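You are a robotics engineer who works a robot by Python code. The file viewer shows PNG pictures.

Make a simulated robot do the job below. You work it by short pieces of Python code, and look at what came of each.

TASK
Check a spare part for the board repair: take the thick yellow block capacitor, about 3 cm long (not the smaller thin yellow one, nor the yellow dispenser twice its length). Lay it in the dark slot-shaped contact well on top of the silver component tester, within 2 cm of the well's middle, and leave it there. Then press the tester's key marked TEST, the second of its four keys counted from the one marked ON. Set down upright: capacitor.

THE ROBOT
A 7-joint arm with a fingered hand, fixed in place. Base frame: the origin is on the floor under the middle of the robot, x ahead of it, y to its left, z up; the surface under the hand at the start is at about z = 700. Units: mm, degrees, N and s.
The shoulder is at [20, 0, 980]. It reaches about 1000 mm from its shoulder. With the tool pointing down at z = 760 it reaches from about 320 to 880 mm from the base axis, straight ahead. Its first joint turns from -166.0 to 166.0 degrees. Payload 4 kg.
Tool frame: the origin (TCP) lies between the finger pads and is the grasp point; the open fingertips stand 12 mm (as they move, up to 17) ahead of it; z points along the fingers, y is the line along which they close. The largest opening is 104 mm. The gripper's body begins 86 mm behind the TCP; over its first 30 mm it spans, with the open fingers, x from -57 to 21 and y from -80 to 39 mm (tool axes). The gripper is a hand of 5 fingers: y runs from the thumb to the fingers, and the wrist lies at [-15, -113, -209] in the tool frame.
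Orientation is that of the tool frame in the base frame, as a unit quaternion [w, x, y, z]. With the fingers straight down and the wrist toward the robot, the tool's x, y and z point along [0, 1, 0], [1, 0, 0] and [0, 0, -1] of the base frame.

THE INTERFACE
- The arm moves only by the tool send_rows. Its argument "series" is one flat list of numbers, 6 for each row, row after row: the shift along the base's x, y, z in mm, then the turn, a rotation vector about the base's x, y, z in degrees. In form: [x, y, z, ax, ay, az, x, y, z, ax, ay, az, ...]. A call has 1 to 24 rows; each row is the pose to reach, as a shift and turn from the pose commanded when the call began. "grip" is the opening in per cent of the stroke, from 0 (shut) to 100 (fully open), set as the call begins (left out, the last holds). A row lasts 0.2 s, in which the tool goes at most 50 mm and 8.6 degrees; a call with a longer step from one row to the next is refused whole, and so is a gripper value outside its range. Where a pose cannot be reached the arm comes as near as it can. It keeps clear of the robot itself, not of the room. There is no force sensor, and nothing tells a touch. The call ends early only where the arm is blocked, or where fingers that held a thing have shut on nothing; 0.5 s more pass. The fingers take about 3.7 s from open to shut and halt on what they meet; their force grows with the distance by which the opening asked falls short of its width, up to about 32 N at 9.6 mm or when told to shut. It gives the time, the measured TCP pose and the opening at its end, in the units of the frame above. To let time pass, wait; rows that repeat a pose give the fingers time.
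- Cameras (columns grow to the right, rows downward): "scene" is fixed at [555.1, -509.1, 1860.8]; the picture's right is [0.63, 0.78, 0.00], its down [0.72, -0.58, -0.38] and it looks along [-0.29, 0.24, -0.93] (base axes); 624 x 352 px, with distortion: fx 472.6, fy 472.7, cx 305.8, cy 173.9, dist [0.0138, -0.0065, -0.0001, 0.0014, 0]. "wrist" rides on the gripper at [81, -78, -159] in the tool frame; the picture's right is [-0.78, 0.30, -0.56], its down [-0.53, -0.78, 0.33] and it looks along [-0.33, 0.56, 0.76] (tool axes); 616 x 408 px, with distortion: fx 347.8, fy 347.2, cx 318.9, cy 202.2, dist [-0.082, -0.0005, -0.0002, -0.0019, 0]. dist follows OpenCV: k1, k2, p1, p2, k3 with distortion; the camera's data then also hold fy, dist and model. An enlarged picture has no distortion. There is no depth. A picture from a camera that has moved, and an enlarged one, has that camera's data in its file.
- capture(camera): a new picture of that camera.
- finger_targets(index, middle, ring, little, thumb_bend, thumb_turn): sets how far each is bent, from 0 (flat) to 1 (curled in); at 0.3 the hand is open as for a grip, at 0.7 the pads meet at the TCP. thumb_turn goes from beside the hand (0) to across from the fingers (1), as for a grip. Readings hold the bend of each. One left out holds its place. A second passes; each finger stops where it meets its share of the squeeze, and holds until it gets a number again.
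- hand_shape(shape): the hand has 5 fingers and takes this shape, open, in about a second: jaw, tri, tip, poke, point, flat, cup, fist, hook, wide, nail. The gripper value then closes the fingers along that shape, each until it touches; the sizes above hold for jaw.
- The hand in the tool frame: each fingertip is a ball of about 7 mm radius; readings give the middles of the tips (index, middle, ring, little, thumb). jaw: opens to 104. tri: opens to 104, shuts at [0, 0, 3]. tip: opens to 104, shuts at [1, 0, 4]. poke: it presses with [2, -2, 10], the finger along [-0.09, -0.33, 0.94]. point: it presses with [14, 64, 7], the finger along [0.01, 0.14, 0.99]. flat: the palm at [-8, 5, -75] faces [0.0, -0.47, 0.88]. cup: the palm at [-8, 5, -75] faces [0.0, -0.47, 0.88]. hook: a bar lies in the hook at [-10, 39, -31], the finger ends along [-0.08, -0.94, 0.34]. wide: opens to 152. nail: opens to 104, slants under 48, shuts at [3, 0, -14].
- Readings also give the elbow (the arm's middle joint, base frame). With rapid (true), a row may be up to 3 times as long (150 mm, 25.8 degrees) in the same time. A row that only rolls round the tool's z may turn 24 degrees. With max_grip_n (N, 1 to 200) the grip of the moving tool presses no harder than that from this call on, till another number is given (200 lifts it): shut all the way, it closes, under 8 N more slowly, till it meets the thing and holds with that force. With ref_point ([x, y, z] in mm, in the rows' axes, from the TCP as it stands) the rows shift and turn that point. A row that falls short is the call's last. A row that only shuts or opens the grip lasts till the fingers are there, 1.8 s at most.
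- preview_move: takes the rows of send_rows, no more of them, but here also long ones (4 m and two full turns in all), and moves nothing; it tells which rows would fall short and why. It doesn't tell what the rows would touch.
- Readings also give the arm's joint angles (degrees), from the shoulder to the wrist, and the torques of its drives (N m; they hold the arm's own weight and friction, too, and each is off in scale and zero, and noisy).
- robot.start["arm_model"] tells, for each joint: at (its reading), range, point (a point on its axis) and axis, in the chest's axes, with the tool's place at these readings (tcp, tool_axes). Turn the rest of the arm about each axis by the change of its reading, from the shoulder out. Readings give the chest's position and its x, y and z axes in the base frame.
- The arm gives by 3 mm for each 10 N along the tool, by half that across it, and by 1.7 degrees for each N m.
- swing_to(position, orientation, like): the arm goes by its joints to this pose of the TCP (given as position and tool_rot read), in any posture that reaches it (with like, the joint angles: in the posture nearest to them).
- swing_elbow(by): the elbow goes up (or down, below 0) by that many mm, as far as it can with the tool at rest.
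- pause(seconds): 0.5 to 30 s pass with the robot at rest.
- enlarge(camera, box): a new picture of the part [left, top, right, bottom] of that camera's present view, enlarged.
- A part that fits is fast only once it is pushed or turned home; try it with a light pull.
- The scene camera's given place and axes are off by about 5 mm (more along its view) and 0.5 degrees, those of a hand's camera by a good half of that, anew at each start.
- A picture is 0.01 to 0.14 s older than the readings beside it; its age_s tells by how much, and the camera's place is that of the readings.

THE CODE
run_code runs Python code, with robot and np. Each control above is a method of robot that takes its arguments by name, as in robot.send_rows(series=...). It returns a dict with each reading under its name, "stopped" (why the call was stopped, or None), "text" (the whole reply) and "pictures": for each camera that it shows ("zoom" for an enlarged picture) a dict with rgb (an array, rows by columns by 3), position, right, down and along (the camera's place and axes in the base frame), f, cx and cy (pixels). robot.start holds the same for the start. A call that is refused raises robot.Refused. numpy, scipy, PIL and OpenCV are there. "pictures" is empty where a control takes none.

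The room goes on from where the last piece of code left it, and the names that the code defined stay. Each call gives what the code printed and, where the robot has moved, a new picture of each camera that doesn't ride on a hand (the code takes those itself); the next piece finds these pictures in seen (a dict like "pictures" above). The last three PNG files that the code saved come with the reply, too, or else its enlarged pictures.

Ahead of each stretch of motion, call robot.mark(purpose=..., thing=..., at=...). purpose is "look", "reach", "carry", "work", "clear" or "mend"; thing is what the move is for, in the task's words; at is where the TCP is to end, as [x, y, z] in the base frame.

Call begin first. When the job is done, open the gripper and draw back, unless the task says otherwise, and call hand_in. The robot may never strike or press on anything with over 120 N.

Request:
begin()

```text
The code runs in /workdir/runs/start0.
time_s: 0.0
position: [372.8, -451.3, 977.1]
tool_rot: [0.0, 0.708, 0.706, 0.0]
finger_gap: 103.6
shape: jaw
bend: [0.3, 0.3, 0.3, 0.3, 0.3, 0.97]
fingertips: [[6.2, 57.4, 2.7], [-11.0, 58.7, 3.4], [-28.2, 58.3, 0.1], [-43.5, 56.8, -18.5], [0.2, -59.2, 2.1]]
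joint angles: [82.0, 28.6, 27.1, 84.3, 24.1, 52.6, -71.9]
joint torques: [0.5, -26.21, 1.95, -8.73, 0.67, -0.16, 0.07]
elbow: [44.0, -178.5, 1312.7]
chest position: [-0.4, -0.7, 980.4]
chest axes: [[1.0, 0.0, 0.0], [0.0, 1.0, 0.0], [0.0, 0.0, 1.0]]
at 0 s; pictures: scene
```

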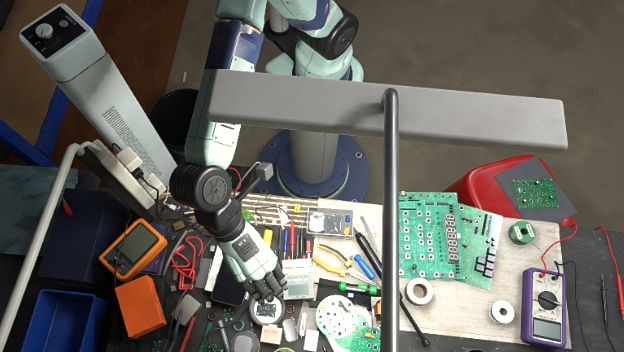

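```python
from PIL import Image
import cv2, json
print(robot.start.keys())
print(robot.start['arm_model'])
r=robot.capture(camera='wrist')
w=r['pictures']['wrist']
print({k:v for k,v in w.items() if k!='rgb'})
Image.fromarray(w['rgb']).resize((1232,816),Image.LANCZOS).save('w0.png')
w0=w
r=robot.capture(camera='scene')
s0=r['pictures']['scene']
print({k:v for k,v in s0.items() if k!='rgb'})
Image.fromarray(s0['rgb']).resize((1872,1056),Image.LANCZOS).save('s0.png')
r=robot.enlarge(camera='scene',box=[220,190,400,352])
z0=r['pictures']['zoom']
print({k:v for k,v in z0.items() if k!='rgb'}, z0['rgb'].shape)
Image.fromarray(z0['rgb']).save('z0.png')
```

```text
dict_keys(['stopped', 'text', 'time_s', 'position', 'tool_rot', 'finger_gap', 'shape', 'bend', 'fingertips', 'joint angles', 'joint torques', 'elbow', 'chest position', 'chest axes', 'pictures', 'arm_model'])
{'at': [82.04, 28.6, 27.06, 84.31, 24.05, 52.58, -71.91], 'range': [[-164.0, 164.0], [-84.0, 118.0], [-147.0, 147.0], [2.0, 152.0], [-164.0, 164.0], [-115.0, 115.0], [-172.0, 172.0]], 'point': [[20.0, 0.0, -190.0], [20.0, 0.0, 0.0], [27.6, -54.0, 100.1], [45.2, -180.1, 333.6], [113.6, -271.9, 292.7], [259.0, -467.0, 205.6], [301.1, -467.0, 149.7]], 'axis': [[0.0, 0.0, -1.0], [0.9904, 0.1386, 0.0], [0.0663, -0.474, 0.878], [0.8266, 0.5189, 0.2177], [0.5626, -0.7549, -0.337], [0.7592, 0.3104, 0.5721], [0.6018, 0.0001, -0.7986]], 'slides': [False, False, False, False, False, False, False], 'tcp': [372.5, -451.9, -3.6], 'tool_axes': [[0.0, 1.0, 0.0001], [1.0, 0.0, 0.0], [0.0, 0.0001, -1.0]]}
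{'position': array([ 294.6, -371.3, 1136.6]), 'right': array([ 0.2956, -0.7771,  0.5558]), 'down': array([-0.7772, -0.5339, -0.3331]), 'along': array([ 0.5555, -0.3335, -0.7617]), 'f': 347.8, 'cx': 318.9, 'cy': 202.2, 'fy': 347.2, 'dist': array([-0.082 , -0.0005, -0.0002, -0.0019,  0.    ]), 'model': 'radial', 'age_s': 0.013}
{'position': array([ 555.1, -509.1, 1860.8]), 'right': array([0.6276, 0.7786, 0.    ]), 'down': array([ 0.7209, -0.5811, -0.3776]), 'along': array([-0.294,  0.237, -0.926]), 'f': 472.6, 'cx': 305.8, 'cy': 173.9, 'fy': 472.7, 'dist': array([ 0.0138, -0.0065, -0.0001,  0.0014,  0.    ]), 'model': 'radial', 'age_s': 0.119}
{'position': array([ 555.1, -509.1, 1860.8]), 'right': array([0.6276, 0.7786, 0.    ]), 'down': array([ 0.7209, -0.5811, -0.3776]), 'along': array([-0.294,  0.237, -0.926]), 'f': 1023.9, 'cx': 302.9, 'cy': -35.0, 'age_s': 0.119} (350, 624, 3)
at 0 s; pictures: w0.png, s0.png, z0.png
```

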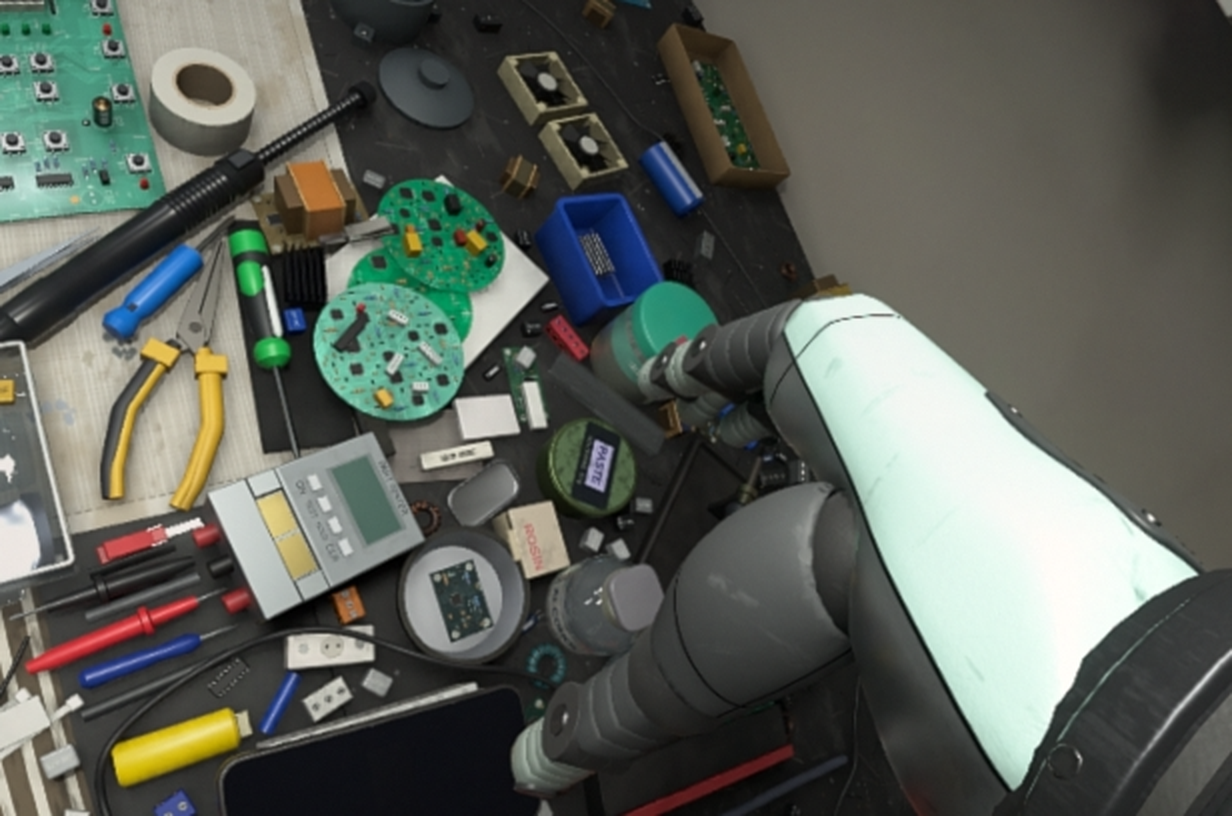

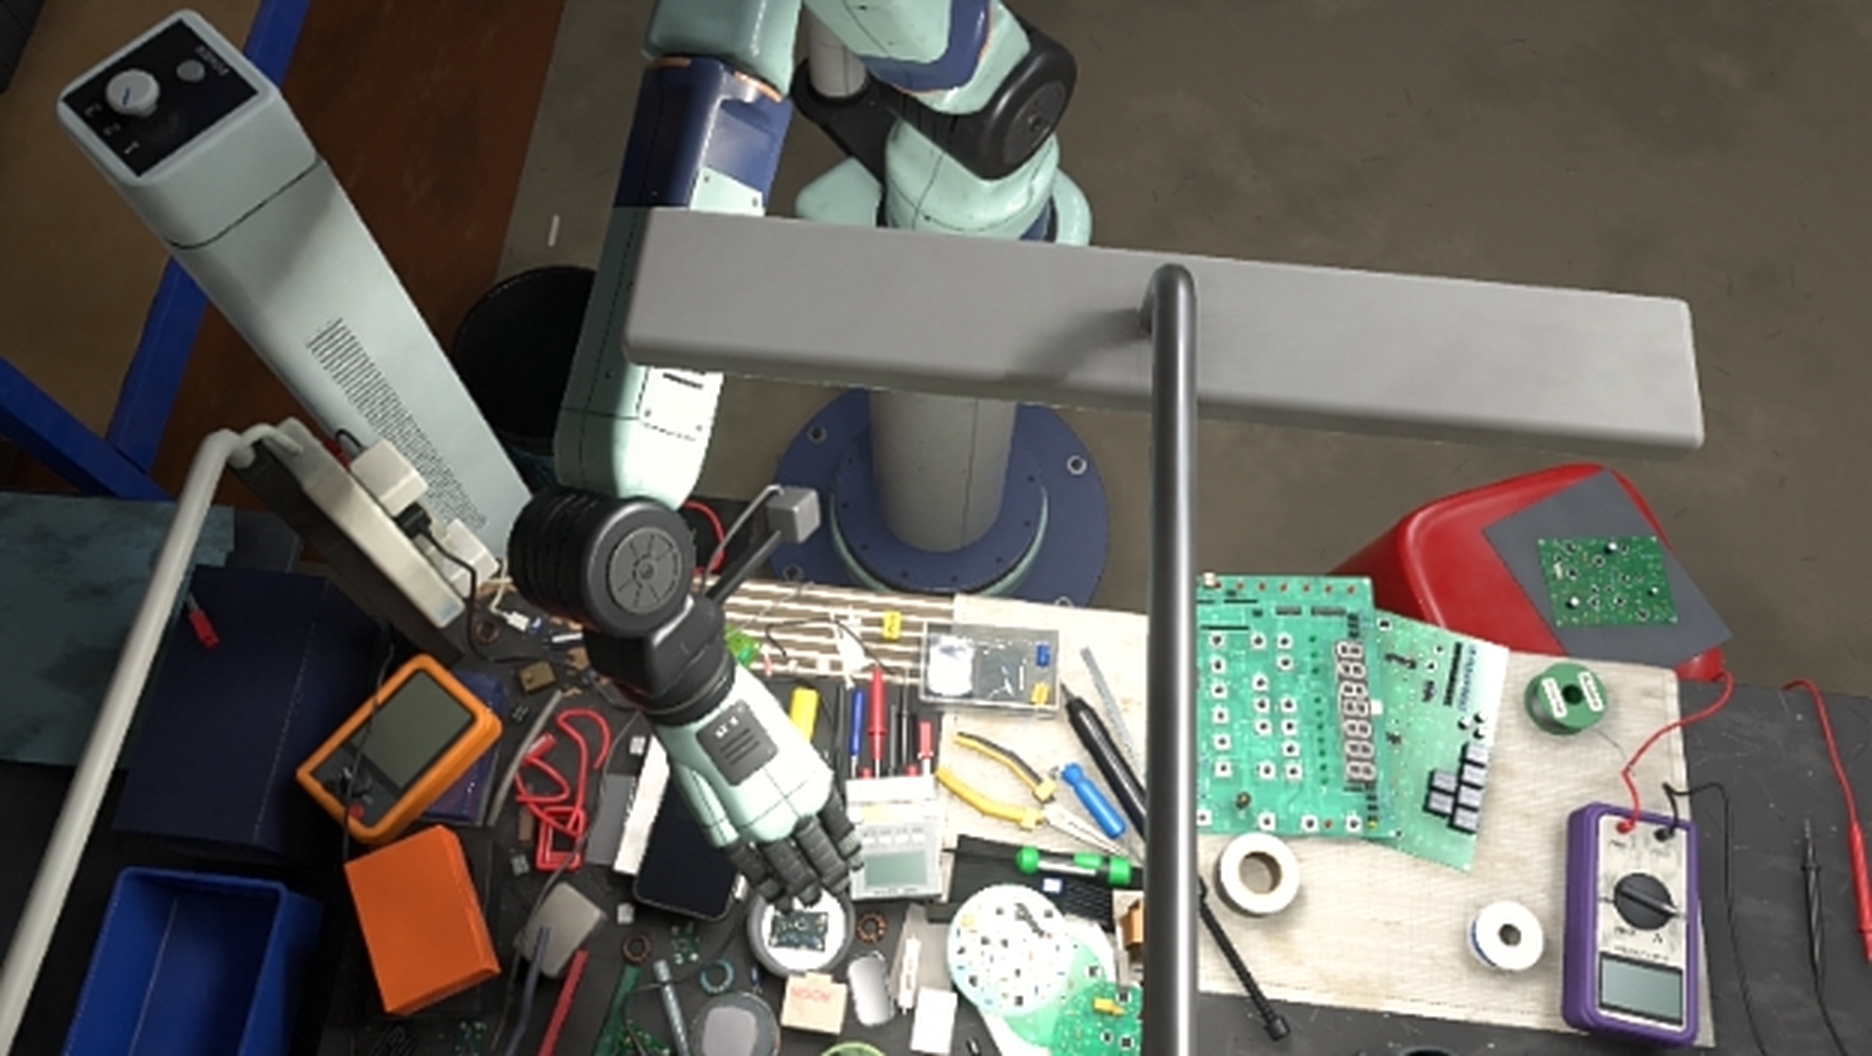

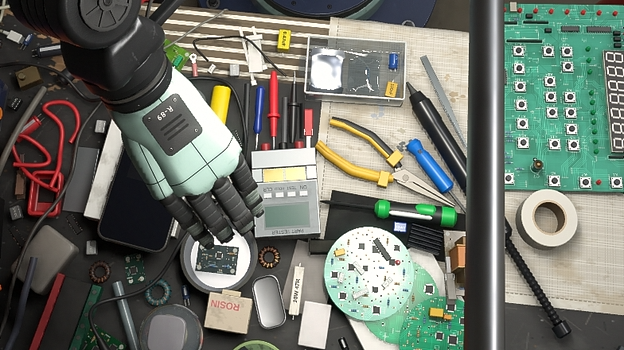

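```python
def zoom(cam,box,name,sc=2):
    r=robot.enlarge(camera=cam,box=box)
    z=r['pictures']['zoom']
    im=Image.fromarray(z['rgb'])
    im.resize((im.width*sc,im.height*sc),Image.LANCZOS).save(name)
    print(name,{k:v for k,v in z.items() if k in('f','cx','cy')}, z['rgb'].shape)
    return z
z1=zoom('scene',[270,190,366,244],'z1.png')
z2=zoom('scene',[255,250,351,304],'z2.png')
z3=zoom('wrist',[80,205,235,315],'z3.png')
```

```text
z1.png {'f': 3065.3, 'cx': 232.8, 'cy': -104.5} (350, 624, 3)
z2.png {'f': 3069.9, 'cx': 330.4, 'cy': -494.0} (350, 624, 3)
z3.png {'f': 1229.5, 'cx': 900.6, 'cy': -10.2} (411, 616, 3)
at 0 s; pictures: z1.png, z2.png, z3.png
```

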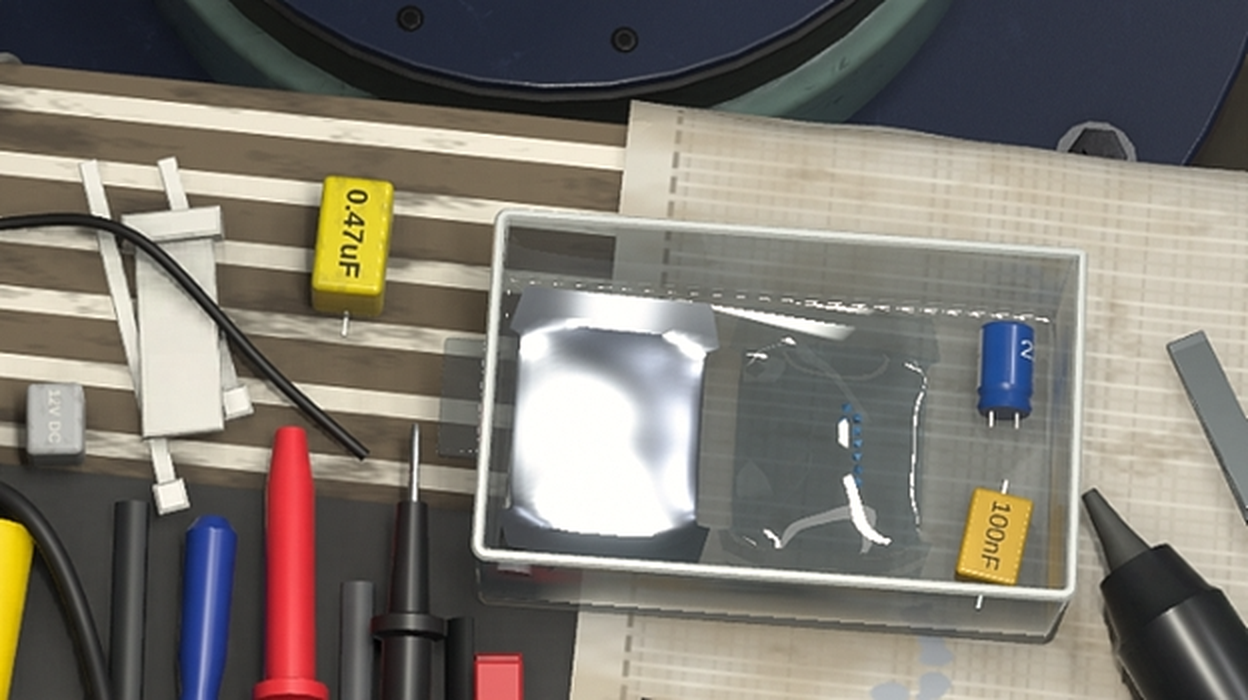

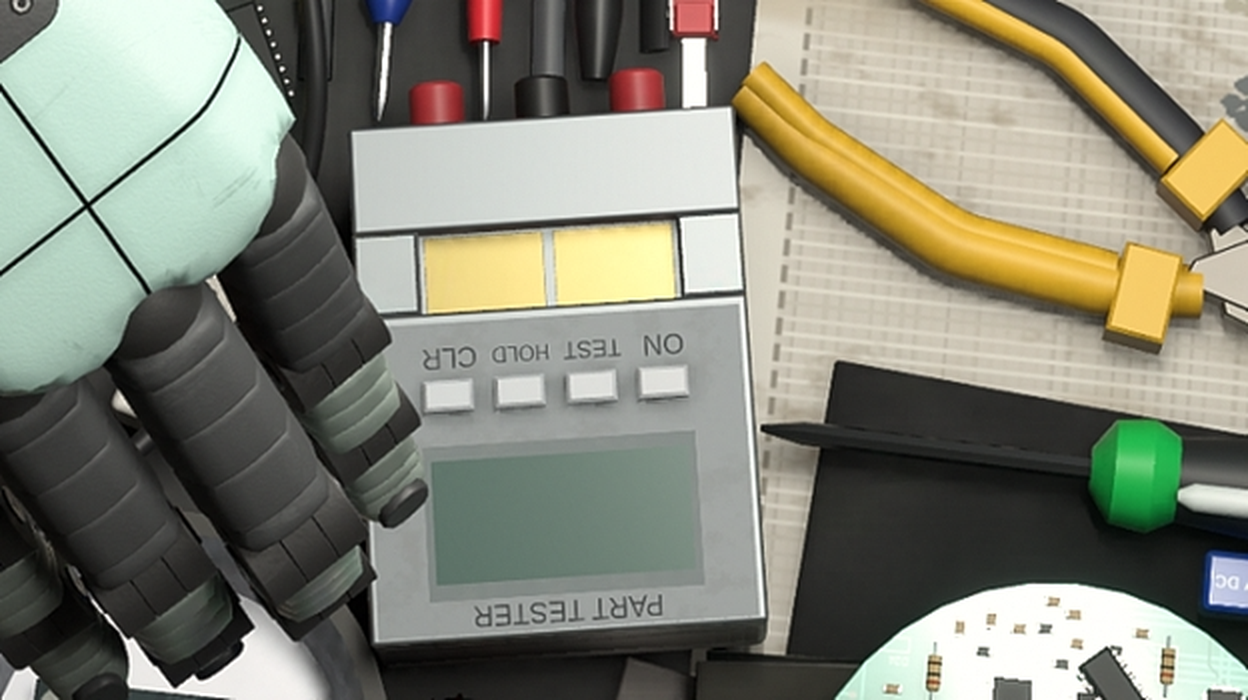

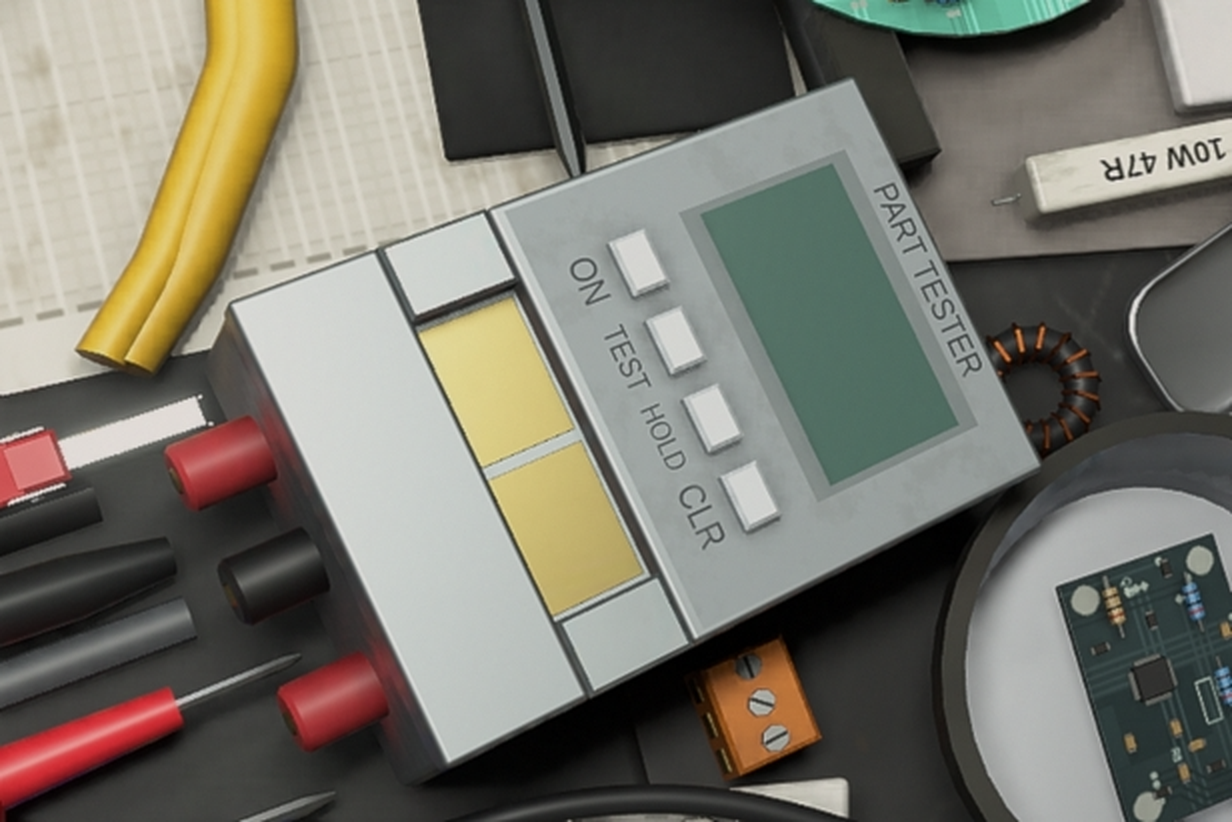

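```python
def ray(p,u,v,sc=1):
    u=(u+0.5)/sc-0.5; v=(v+0.5)/sc-0.5
    f=p['f']; fy=p.get('fy',f)
    if 'dist' in p:
        K=np.array([[f,0,p['cx']],[0,fy,p['cy']],[0,0,1]])
        x,y=cv2.undistortPoints(np.array([[[u,v]]],float),K,np.array(p['dist']))[0,0]
    else:
        x=(u-p['cx'])/f; y=(v-p['cy'])/fy
    d=x*np.array(p['right'])+y*np.array(p['down'])+np.array(p['along'])
    return np.array(p['position'],float), d/np.linalg.norm(d)
def onz(p,u,v,z,sc=1):
    o,d=ray(p,u,v,sc); return o+d*(z-o[2])/d[2]
def tri(*rays):
    A=np.zeros((3,3));b=np.zeros(3)
    for o,d in rays:
        M=np.eye(3)-np.outer(d,d);A+=M;b+=M@o
    X=np.linalg.solve(A,b)
    return X,[round(float(np.linalg.norm(np.cross(X-o,d))),1) for o,d in rays]
def proj(p,X,sc=1):
    X=np.atleast_2d(X)-np.array(p['position'])
    c=np.stack([X@np.array(p['right']),X@np.array(p['down']),X@np.array(p['along'])],1)
    f=p['f']; fy=p.get('fy',f)
    K=np.array([[f,0,p['cx']],[0,fy,p['cy']],[0,0,1]])
    uv,_=cv2.projectPoints(c,np.zeros(3),np.zeros(3),K,np.array(p.get('dist',np.zeros(5))))
    return (uv[:,0]+0.5)*sc-0.5
np.set_printoptions(precision=1,suppress=True)
pairs={'c_ON_front':((732,107),(231,304)),'c_CLR_front':((352,131),(446,763)),'c_ON_back':((766,616),(851,79)),'c_CLR_back':((374,643),(1041,466)),
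'ON':((663,380),(638,262)),'TEST':((591,385),(676,340)),'HOLD':((520,389),(712,417)),'CLR':((448,394),(750,494)),
'well1':((679,216),(415,318)),'well2':((683,294),(514,279)),'well3':((417,312),(652,578)),'well4':((415,236),(561,624)),
'pad_mid_a':((558,305),(575,428)),'pad_mid_b':((546,306),(582,442))}
for k,(a,b) in pairs.items():
    print(k,*tri(ray(z2,*a,2),ray(z3,*b,2)))
for z in (700,715):
    print(z,[onz(z1,*uv,z,2) for uv in [(324,176),(395,180),(384,294),(312,290)]])
print([onz(z1,*uv,700,2) for uv in [(312,311),(381,318),(345,335)]])
z4=zoom('scene',[282,195,314,222],'z4.png')
z5=zoom('scene',[0,0,312,176],'z5.png')
z6=zoom('scene',[100,150,300,262],'z6.png')
```

```text
c_ON_front [ 380.  -346.   757.4] [5.0, 5.0]
c_CLR_front [ 340.2 -401.2  747.7] [5.6, 5.6]
c_ON_back [ 453.4 -397.4  749.3] [5.0, 5.0]
c_CLR_back [ 414.1 -454.1  743.7] [5.4, 5.4]
ON [ 410.5 -386.   754. ] [5.2, 5.2]
TEST [ 403.2 -396.4  752.7] [5.3, 5.3]
HOLD [ 395.9 -406.6  751.4] [5.4, 5.4]
CLR [ 388.7 -417.1  750.2] [5.5, 5.5]
well1 [ 389.4 -365.5  754.8] [5.1, 5.1]
well2 [ 400.6 -373.4  753.1] [5.3, 5.3]
well3 [ 373.1 -411.9  745.9] [5.7, 5.7]
well4 [ 362.2 -404.2  747.7] [5.4, 5.4]
pad_mid_a [ 387.4 -391.5  746.1] [5.2, 5.2]
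pad_mid_b [ 386.2 -393.4  745.7] [5.2, 5.2]
700 [array([ 233.2, -286. ,  700. ]), array([ 242.8, -275.5,  700. ]), array([ 260., -292.,  700.]), array([ 250.4, -302.6,  700. ])]
715 [array([ 237.4, -288.9,  715. ]), array([ 246.8, -278.5,  715. ]), array([ 263.8, -294.8,  715. ]), array([ 254.3, -305.3,  715. ])]
[array([ 253.8, -305.3,  700. ]), array([ 263.5, -295.6,  700. ]), array([ 261.7, -303.3,  700. ])]
z4.png {'f': 6130.6, 'cx': 413.1, 'cy': -273.3} (350, 624, 3)
z5.png {'f': 942.3, 'cx': 610.0, 'cy': 345.9} (350, 624, 3)
z6.png {'f': 1475.5, 'cx': 641.9, 'cy': 74.9} (350, 624, 3)
at 0 s; pictures: z4.png, z5.png, z6.png
```

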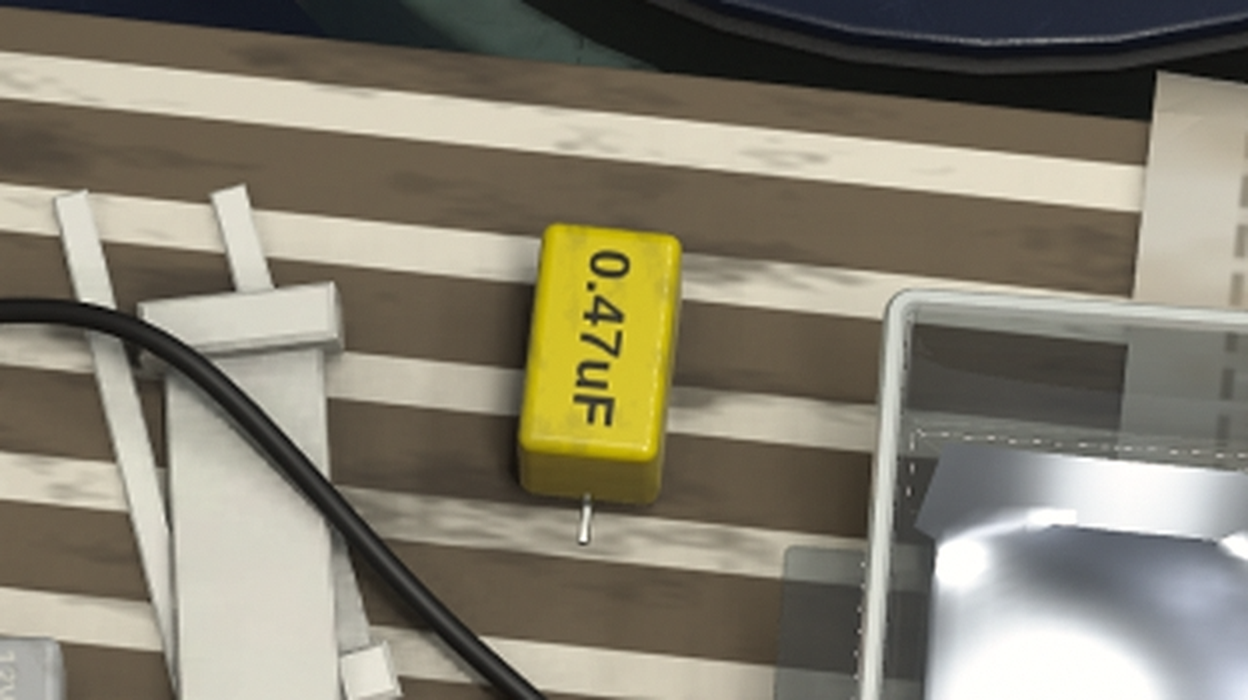

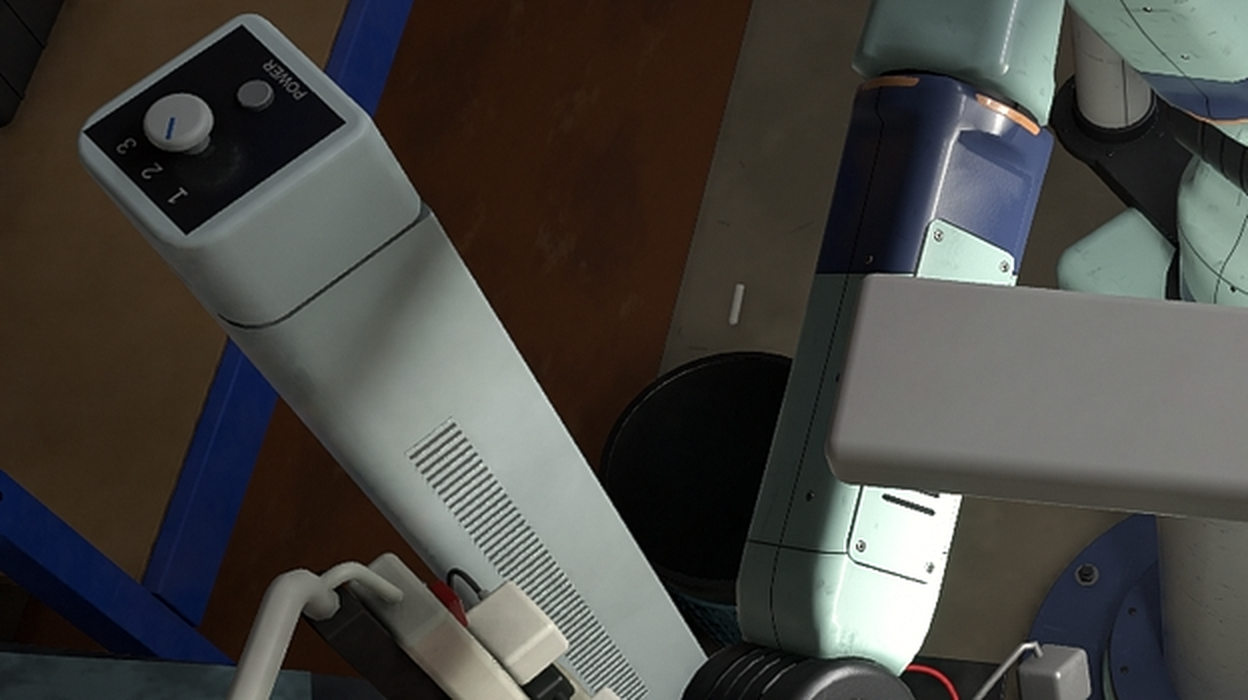

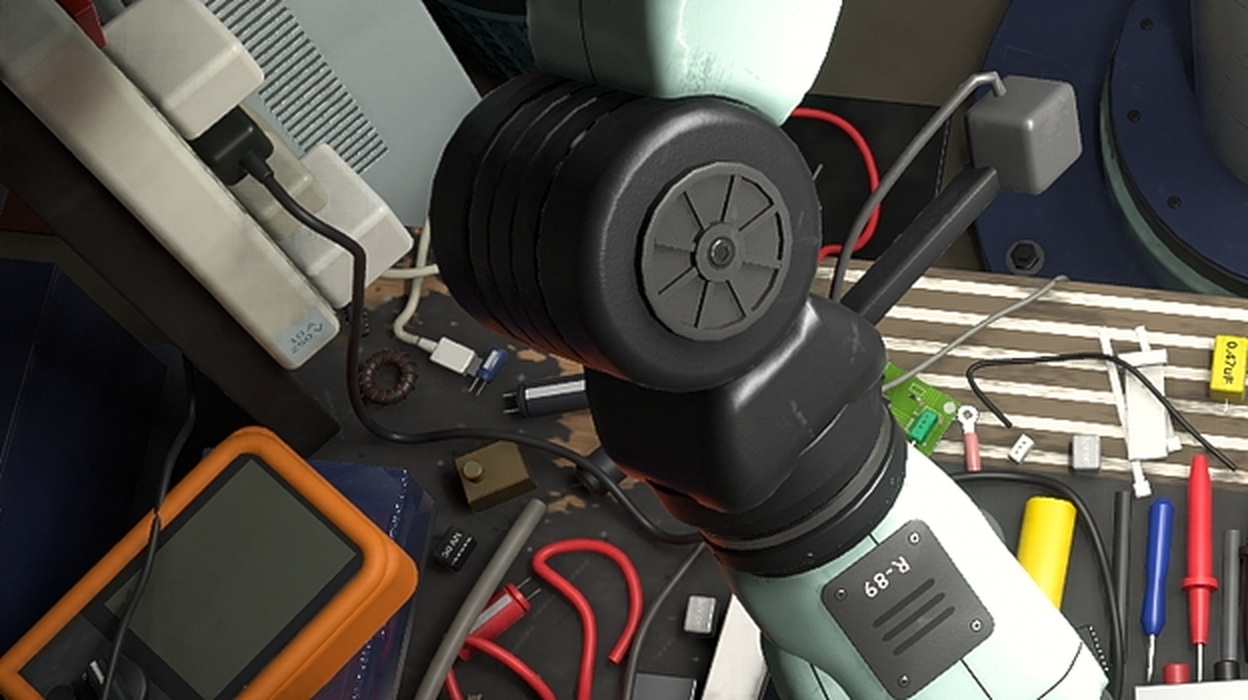

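```python
def tiles(cam,W,H,nx,ny,region=None):
    out=[]
    l,t,rr,b=region or (0,0,W,H)
    for j in range(ny):
        for i in range(nx):
            box=[int(l+(rr-l)*i/nx),int(t+(b-t)*j/ny),int(l+(rr-l)*(i+1)/nx),int(t+(b-t)*(j+1)/ny)]
            out.append(robot.enlarge(camera=cam,box=box)['pictures']['zoom'])
    return out
V={}
V['w0']=dict(t=tiles('wrist',616,408,3,3),full=w0,pose=(robot.start['position'],robot.start['tool_rot']))
V['s0']=dict(t=tiles('scene',624,352,3,3,(150,184,450,352)),full=s0)
S_before=tiles('scene',624,352,3,3)
z7=zoom('scene',[279,262,319,286],'z7.png')
z8=zoom('wrist',[112,232,196,298],'z8.png')
z9=zoom('wrist',[230,140,420,408],'z9.png')
print(robot.start['text'])
print(repr(w0['position']),w0['right'].tolist(),robot.start['tool_rot'])
```

```text
z7.png {'f': 6899.6, 'cx': 411.6, 'cy': -1285.7} (350, 624, 3)
z8.png {'f': 2059.3, 'cx': 1309.5, 'cy': -178.6} (411, 616, 3)
z9.png {'f': 514.0, 'cx': 297.7, 'cy': 92.9} (411, 616, 3)
time_s: 0.0
position: [372.8, -451.3, 977.1]
tool_rot: [0.0, 0.708, 0.706, 0.0]
finger_gap: 103.6
shape: jaw
bend: [0.3, 0.3, 0.3, 0.3, 0.3, 0.97]
fingertips: [[6.2, 57.4, 2.7], [-11.0, 58.7, 3.4], [-28.2, 58.3, 0.1], [-43.5, 56.8, -18.5], [0.2, -59.2, 2.1]]
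joint angles: [82.0, 28.6, 27.1, 84.3, 24.1, 52.6, -71.9]
joint torques: [0.5, -26.21, 1.95, -8.73, 0.67, -0.16, 0.07]
elbow: [44.0, -178.5, 1312.7]
chest position: [-0.4, -0.7, 980.4]
chest axes: [[1.0, 0.0, 0.0], [0.0, 1.0, 0.0], [0.0, 0.0, 1.0]]
array([ 294.6, -371.3, 1136.6]) [0.2956, -0.7771, 0.5558] [0.0, 0.708, 0.706, 0.0]
at 0 s; pictures: z7.png, z8.png, z9.png
```

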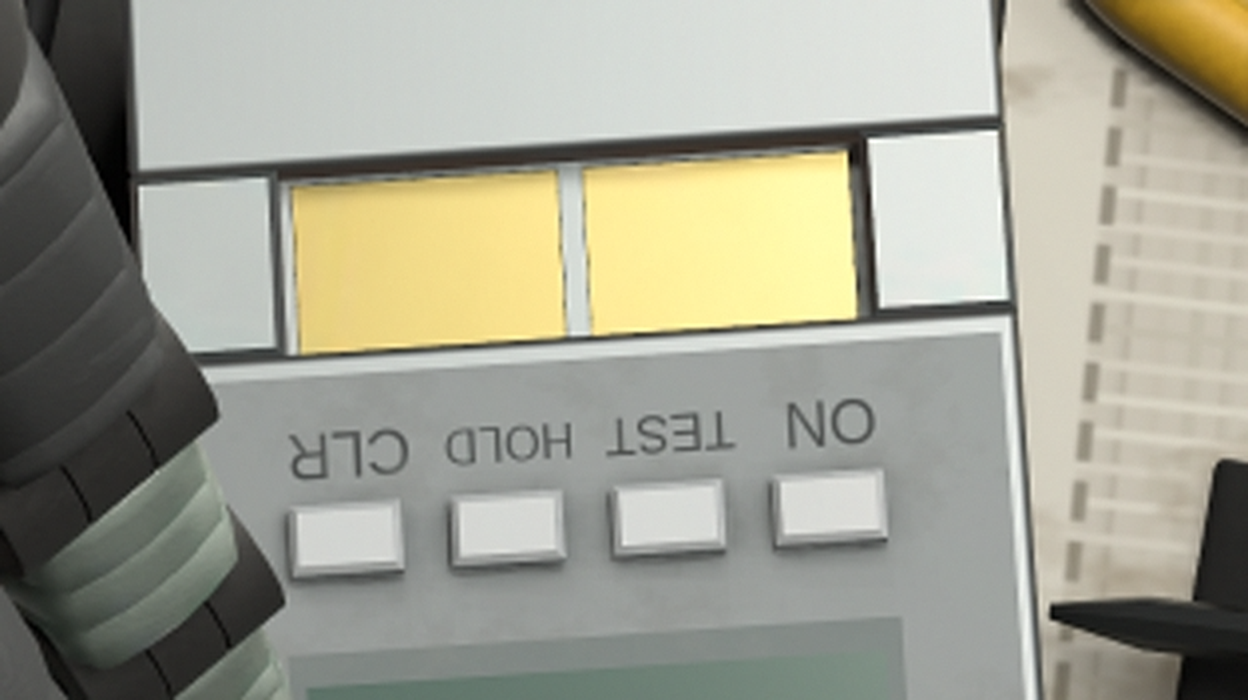

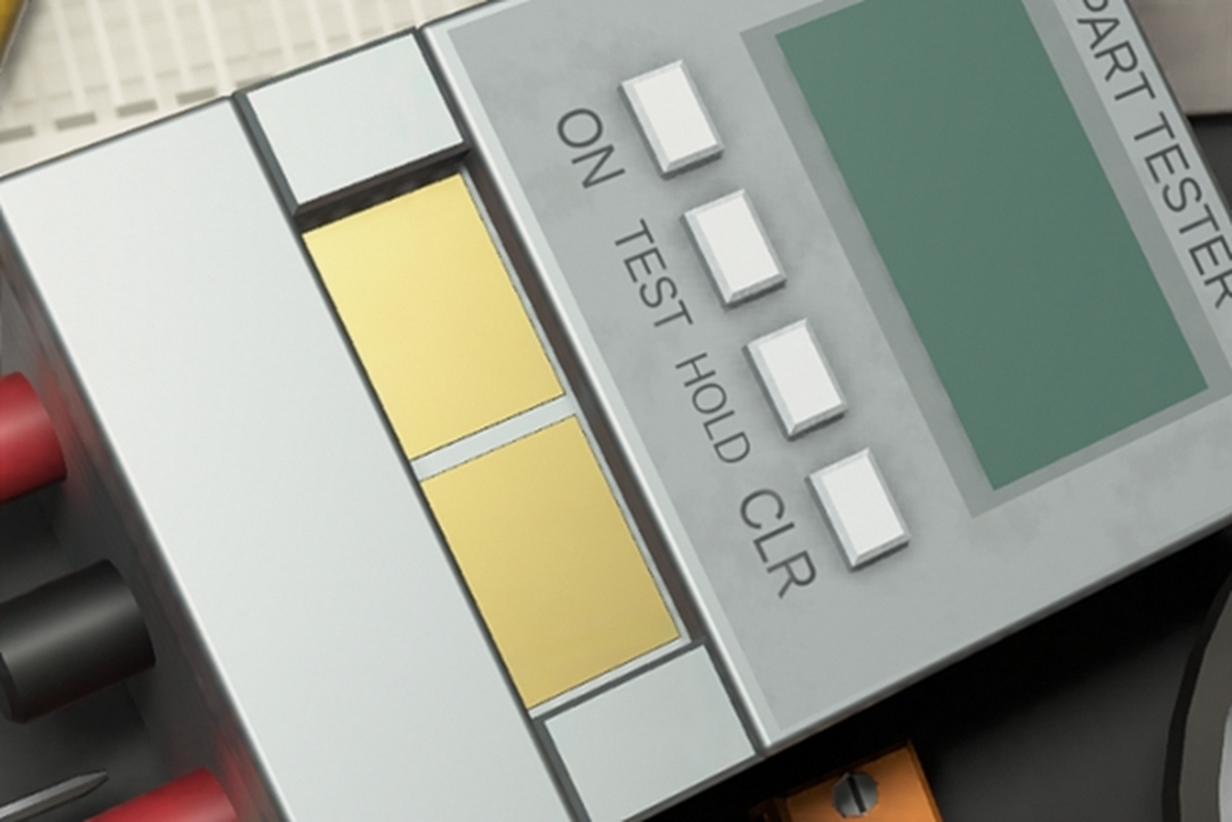

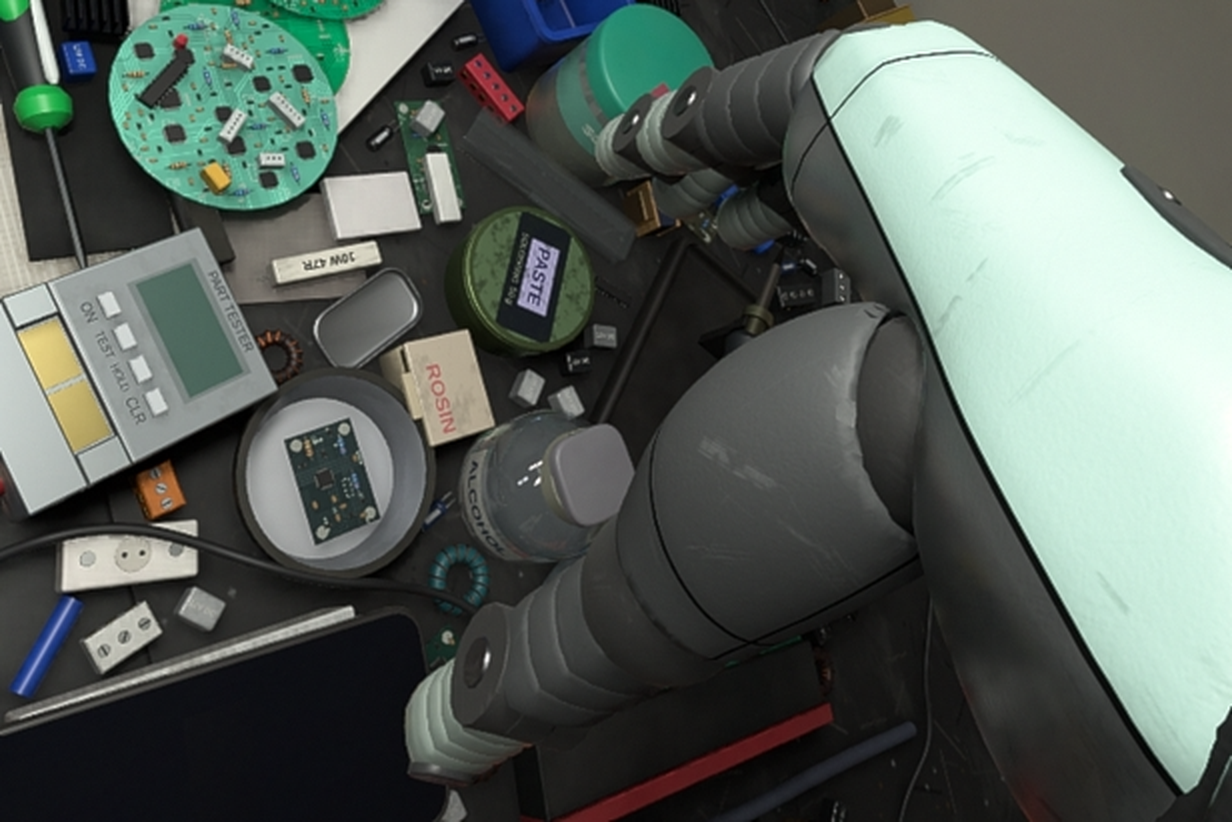

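```python
from scipy.spatial.transform import Rotation as Rot, Slerp
def Ryaw(a):
    a=np.radians(a)
    return np.array([[-np.sin(a),np.cos(a),0],[np.cos(a),np.sin(a),0],[0,0,-1]]).T
def q2R(q): return Rot.from_quat([q[1],q[2],q[3],q[0]]).as_matrix()
cmdP=np.array([372.5,-451.9,976.4]); cmdR=Ryaw(0)
def rows(poses):
    s=[]
    for P,R in poses:
        s+=list(np.array(P)-cmdP)+list(np.degrees(Rot.from_matrix(R@cmdR.T).as_rotvec()))
    return [round(float(x),3) for x in s]
base=[((310,-370,900),Ryaw(-22)),((255,-297,800),Ryaw(-44)),((250,-292,715),Ryaw(-44)),((250,-292,780),Ryaw(-44))]
r=robot.preview_move(series=rows(base[:3]));print(r['text'])
for a in (55,-125):
    r=robot.preview_move(series=rows(base+[((385,-392,790),Ryaw(a)),((385,-392,745),Ryaw(a))]));print(a,r['text'])
```

```text
every row is in reach
fingertips at the last pose, as now bent (base frame): [[296.0, -328.0, 712.0], [285.0, -341.0, 711.0], [273.0, -353.0, 715.0], [261.0, -363.0, 734.0], [208.0, -251.0, 713.0]]
55 every row is in reach
fingertips at the last pose, as now bent (base frame): [[413.0, -341.0, 742.0], [428.0, -350.0, 741.0], [442.0, -360.0, 745.0], [453.0, -370.0, 764.0], [351.0, -440.0, 743.0]]
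-125 every row is in reach
fingertips at the last pose, as now bent (base frame): [[357.0, -443.0, 742.0], [342.0, -434.0, 741.0], [328.0, -424.0, 745.0], [317.0, -414.0, 764.0], [419.0, -344.0, 743.0]]
at 0 s; pictures: scene
```

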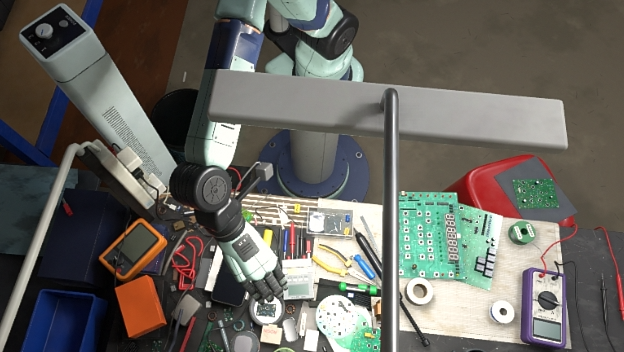

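```python
def show(r):
    print({k:r[k] for k in ('stopped','time_s','position','tool_rot','finger_gap','bend','fingertips','joint angles','joint torques','elbow')})
def send(poses,**kw):
    global cmdP,cmdR,last
    r=robot.send_rows(series=rows(poses),**kw)
    cmdP,cmdR=np.array(poses[-1][0],float),poses[-1][1]
    last=r; show(r)
    if r['stopped']: print(r['text'])
    return r
def line(P,R,n,P0=None,R0=None,ease=True):
    P0=cmdP if P0 is None else np.array(P0,float); R0=cmdR if R0 is None else R0
    rv=Rot.from_matrix(R@R0.T).as_rotvec()
    out=[]
    for i in range(1,n+1):
        t=i/n
        if ease: t=0.5*t+0.5*(3*t*t-2*t**3)
        out.append((P0+(np.array(P)-P0)*t,Rot.from_rotvec(rv*t).as_matrix()@R0))
    return out
def snap(name,nt=3):
    r=robot.capture(camera='wrist'); p=r['pictures']['wrist']
    V[name]=dict(t=tiles('wrist',616,408,nt,nt),full=p,pose=(last['position'],last['tool_rot']),cmd=(cmdP.copy(),cmdR.copy()),tips=last['fingertips'],q=last['joint angles'])
    Image.fromarray(p['rgb']).resize((1232,816),Image.LANCZOS).save(name+'.png')
    return p
robot.mark(purpose='reach',thing='thick yellow block capacitor',at=[250,-292,713])
r=robot.hand_shape(shape='tip'); show(r)
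send(line((305,-362,885),Ryaw(-26),5),grip=48)
w1=snap('w1')
```

```text
{'stopped': None, 'time_s': 0.9, 'position': [372.8, -451.3, 977.1], 'tool_rot': [0.0, 0.708, 0.706, 0.0], 'finger_gap': 103.4, 'bend': [0.31, 0.9, 0.92, 0.92, 0.3, 0.97], 'fingertips': [[-0.2, 57.9, 3.4], [-9.2, -4.0, -41.2], [-25.2, -6.6, -49.5], [-35.7, -8.6, -55.9], [0.2, -59.2, 2.1]], 'joint angles': [82.0, 28.6, 27.1, 84.3, 24.1, 52.6, -71.9], 'joint torques': [0.1, -25.96, 1.8, -8.64, 0.51, -0.19, 0.08], 'elbow': [44.0, -178.5, 1312.7]}
{'stopped': None, 'time_s': 2.7, 'position': [303.3, -362.8, 886.1], 'tool_rot': [0.0, 0.849, 0.529, -0.001], 'finger_gap': 49.6, 'bend': [0.5, 0.93, 0.95, 0.96, 0.51, 1.0], 'fingertips': [[0.0, 32.3, 3.8], [-8.7, -4.0, -47.7], [-25.1, -6.9, -56.2], [-35.9, -8.3, -61.8], [0.6, -33.9, 3.2]], 'joint angles': [86.5, 14.8, 27.8, 118.7, 39.3, 21.6, -68.9], 'joint torques': [1.04, -16.47, 0.58, -7.19, 0.33, -0.26, 0.06], 'elbow': [26.4, -98.3, 1348.6]}
at 3 s; pictures: scene, w1.png
```

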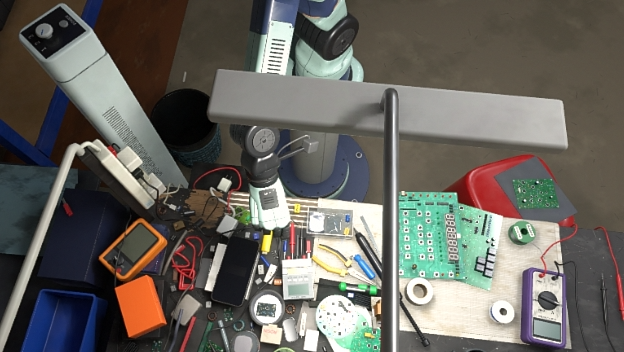

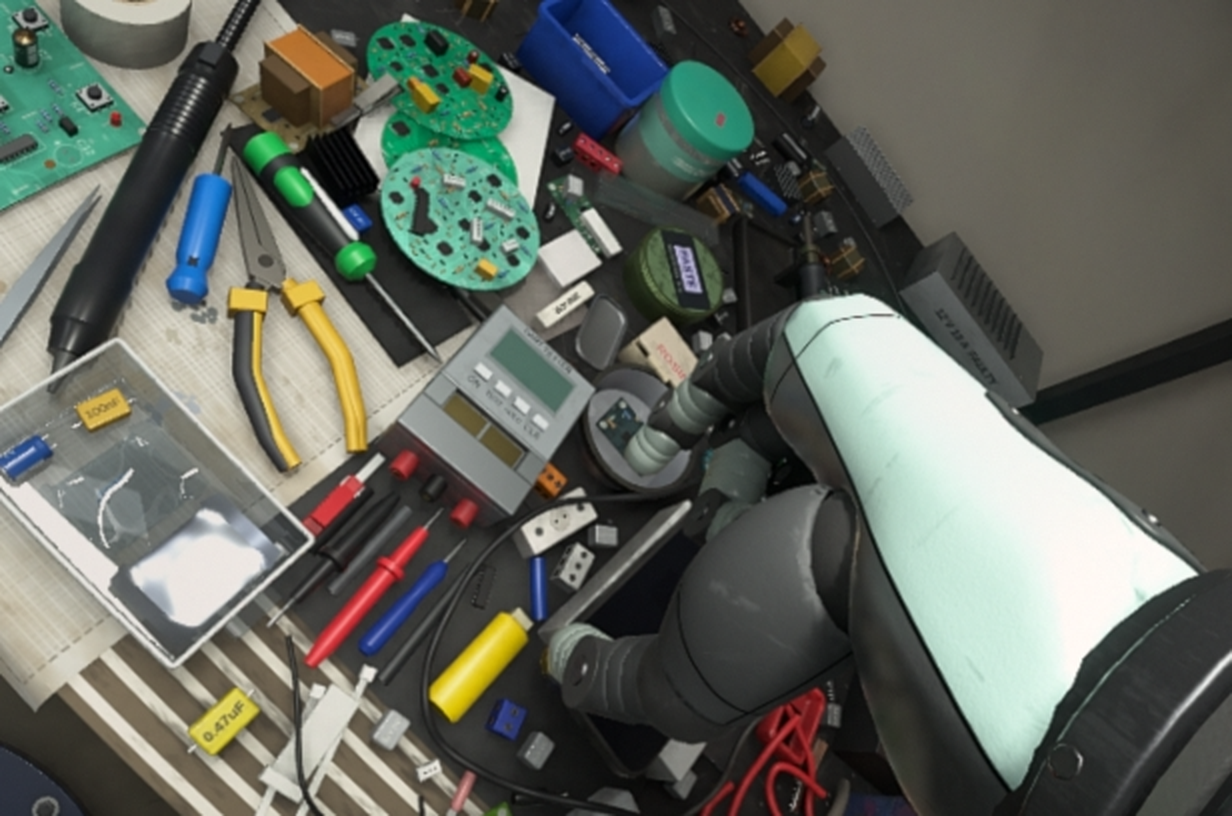

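```python
r=robot.capture(camera='wrist'); print(r['text']); print(r['pictures']['wrist']['position'], w1['position'])
a1=zoom('wrist',[72,330,162,390],'a1.png')
a2=zoom('wrist',[180,170,300,250],'a2.png')
a3=zoom('scene',[235,195,331,249],'a3.png')
V['s1']=dict(t=tiles('scene',624,352,3,3,(150,184,450,352)),full=seen['scene'])
```

```text
taken
[ 270.9 -254.6 1046.5] [ 270.9 -254.6 1046.5]
a1.png {'f': 2001.7, 'cx': 1536.9, 'cy': -758.5} (411, 616, 3)
a2.png {'f': 1759.3, 'cx': 711.7, 'cy': 165.1} (411, 616, 3)
a3.png {'f': 3065.3, 'cx': 459.9, 'cy': -136.7} (350, 624, 3)
at 3 s; pictures: a1.png, a2.png, a3.png
```

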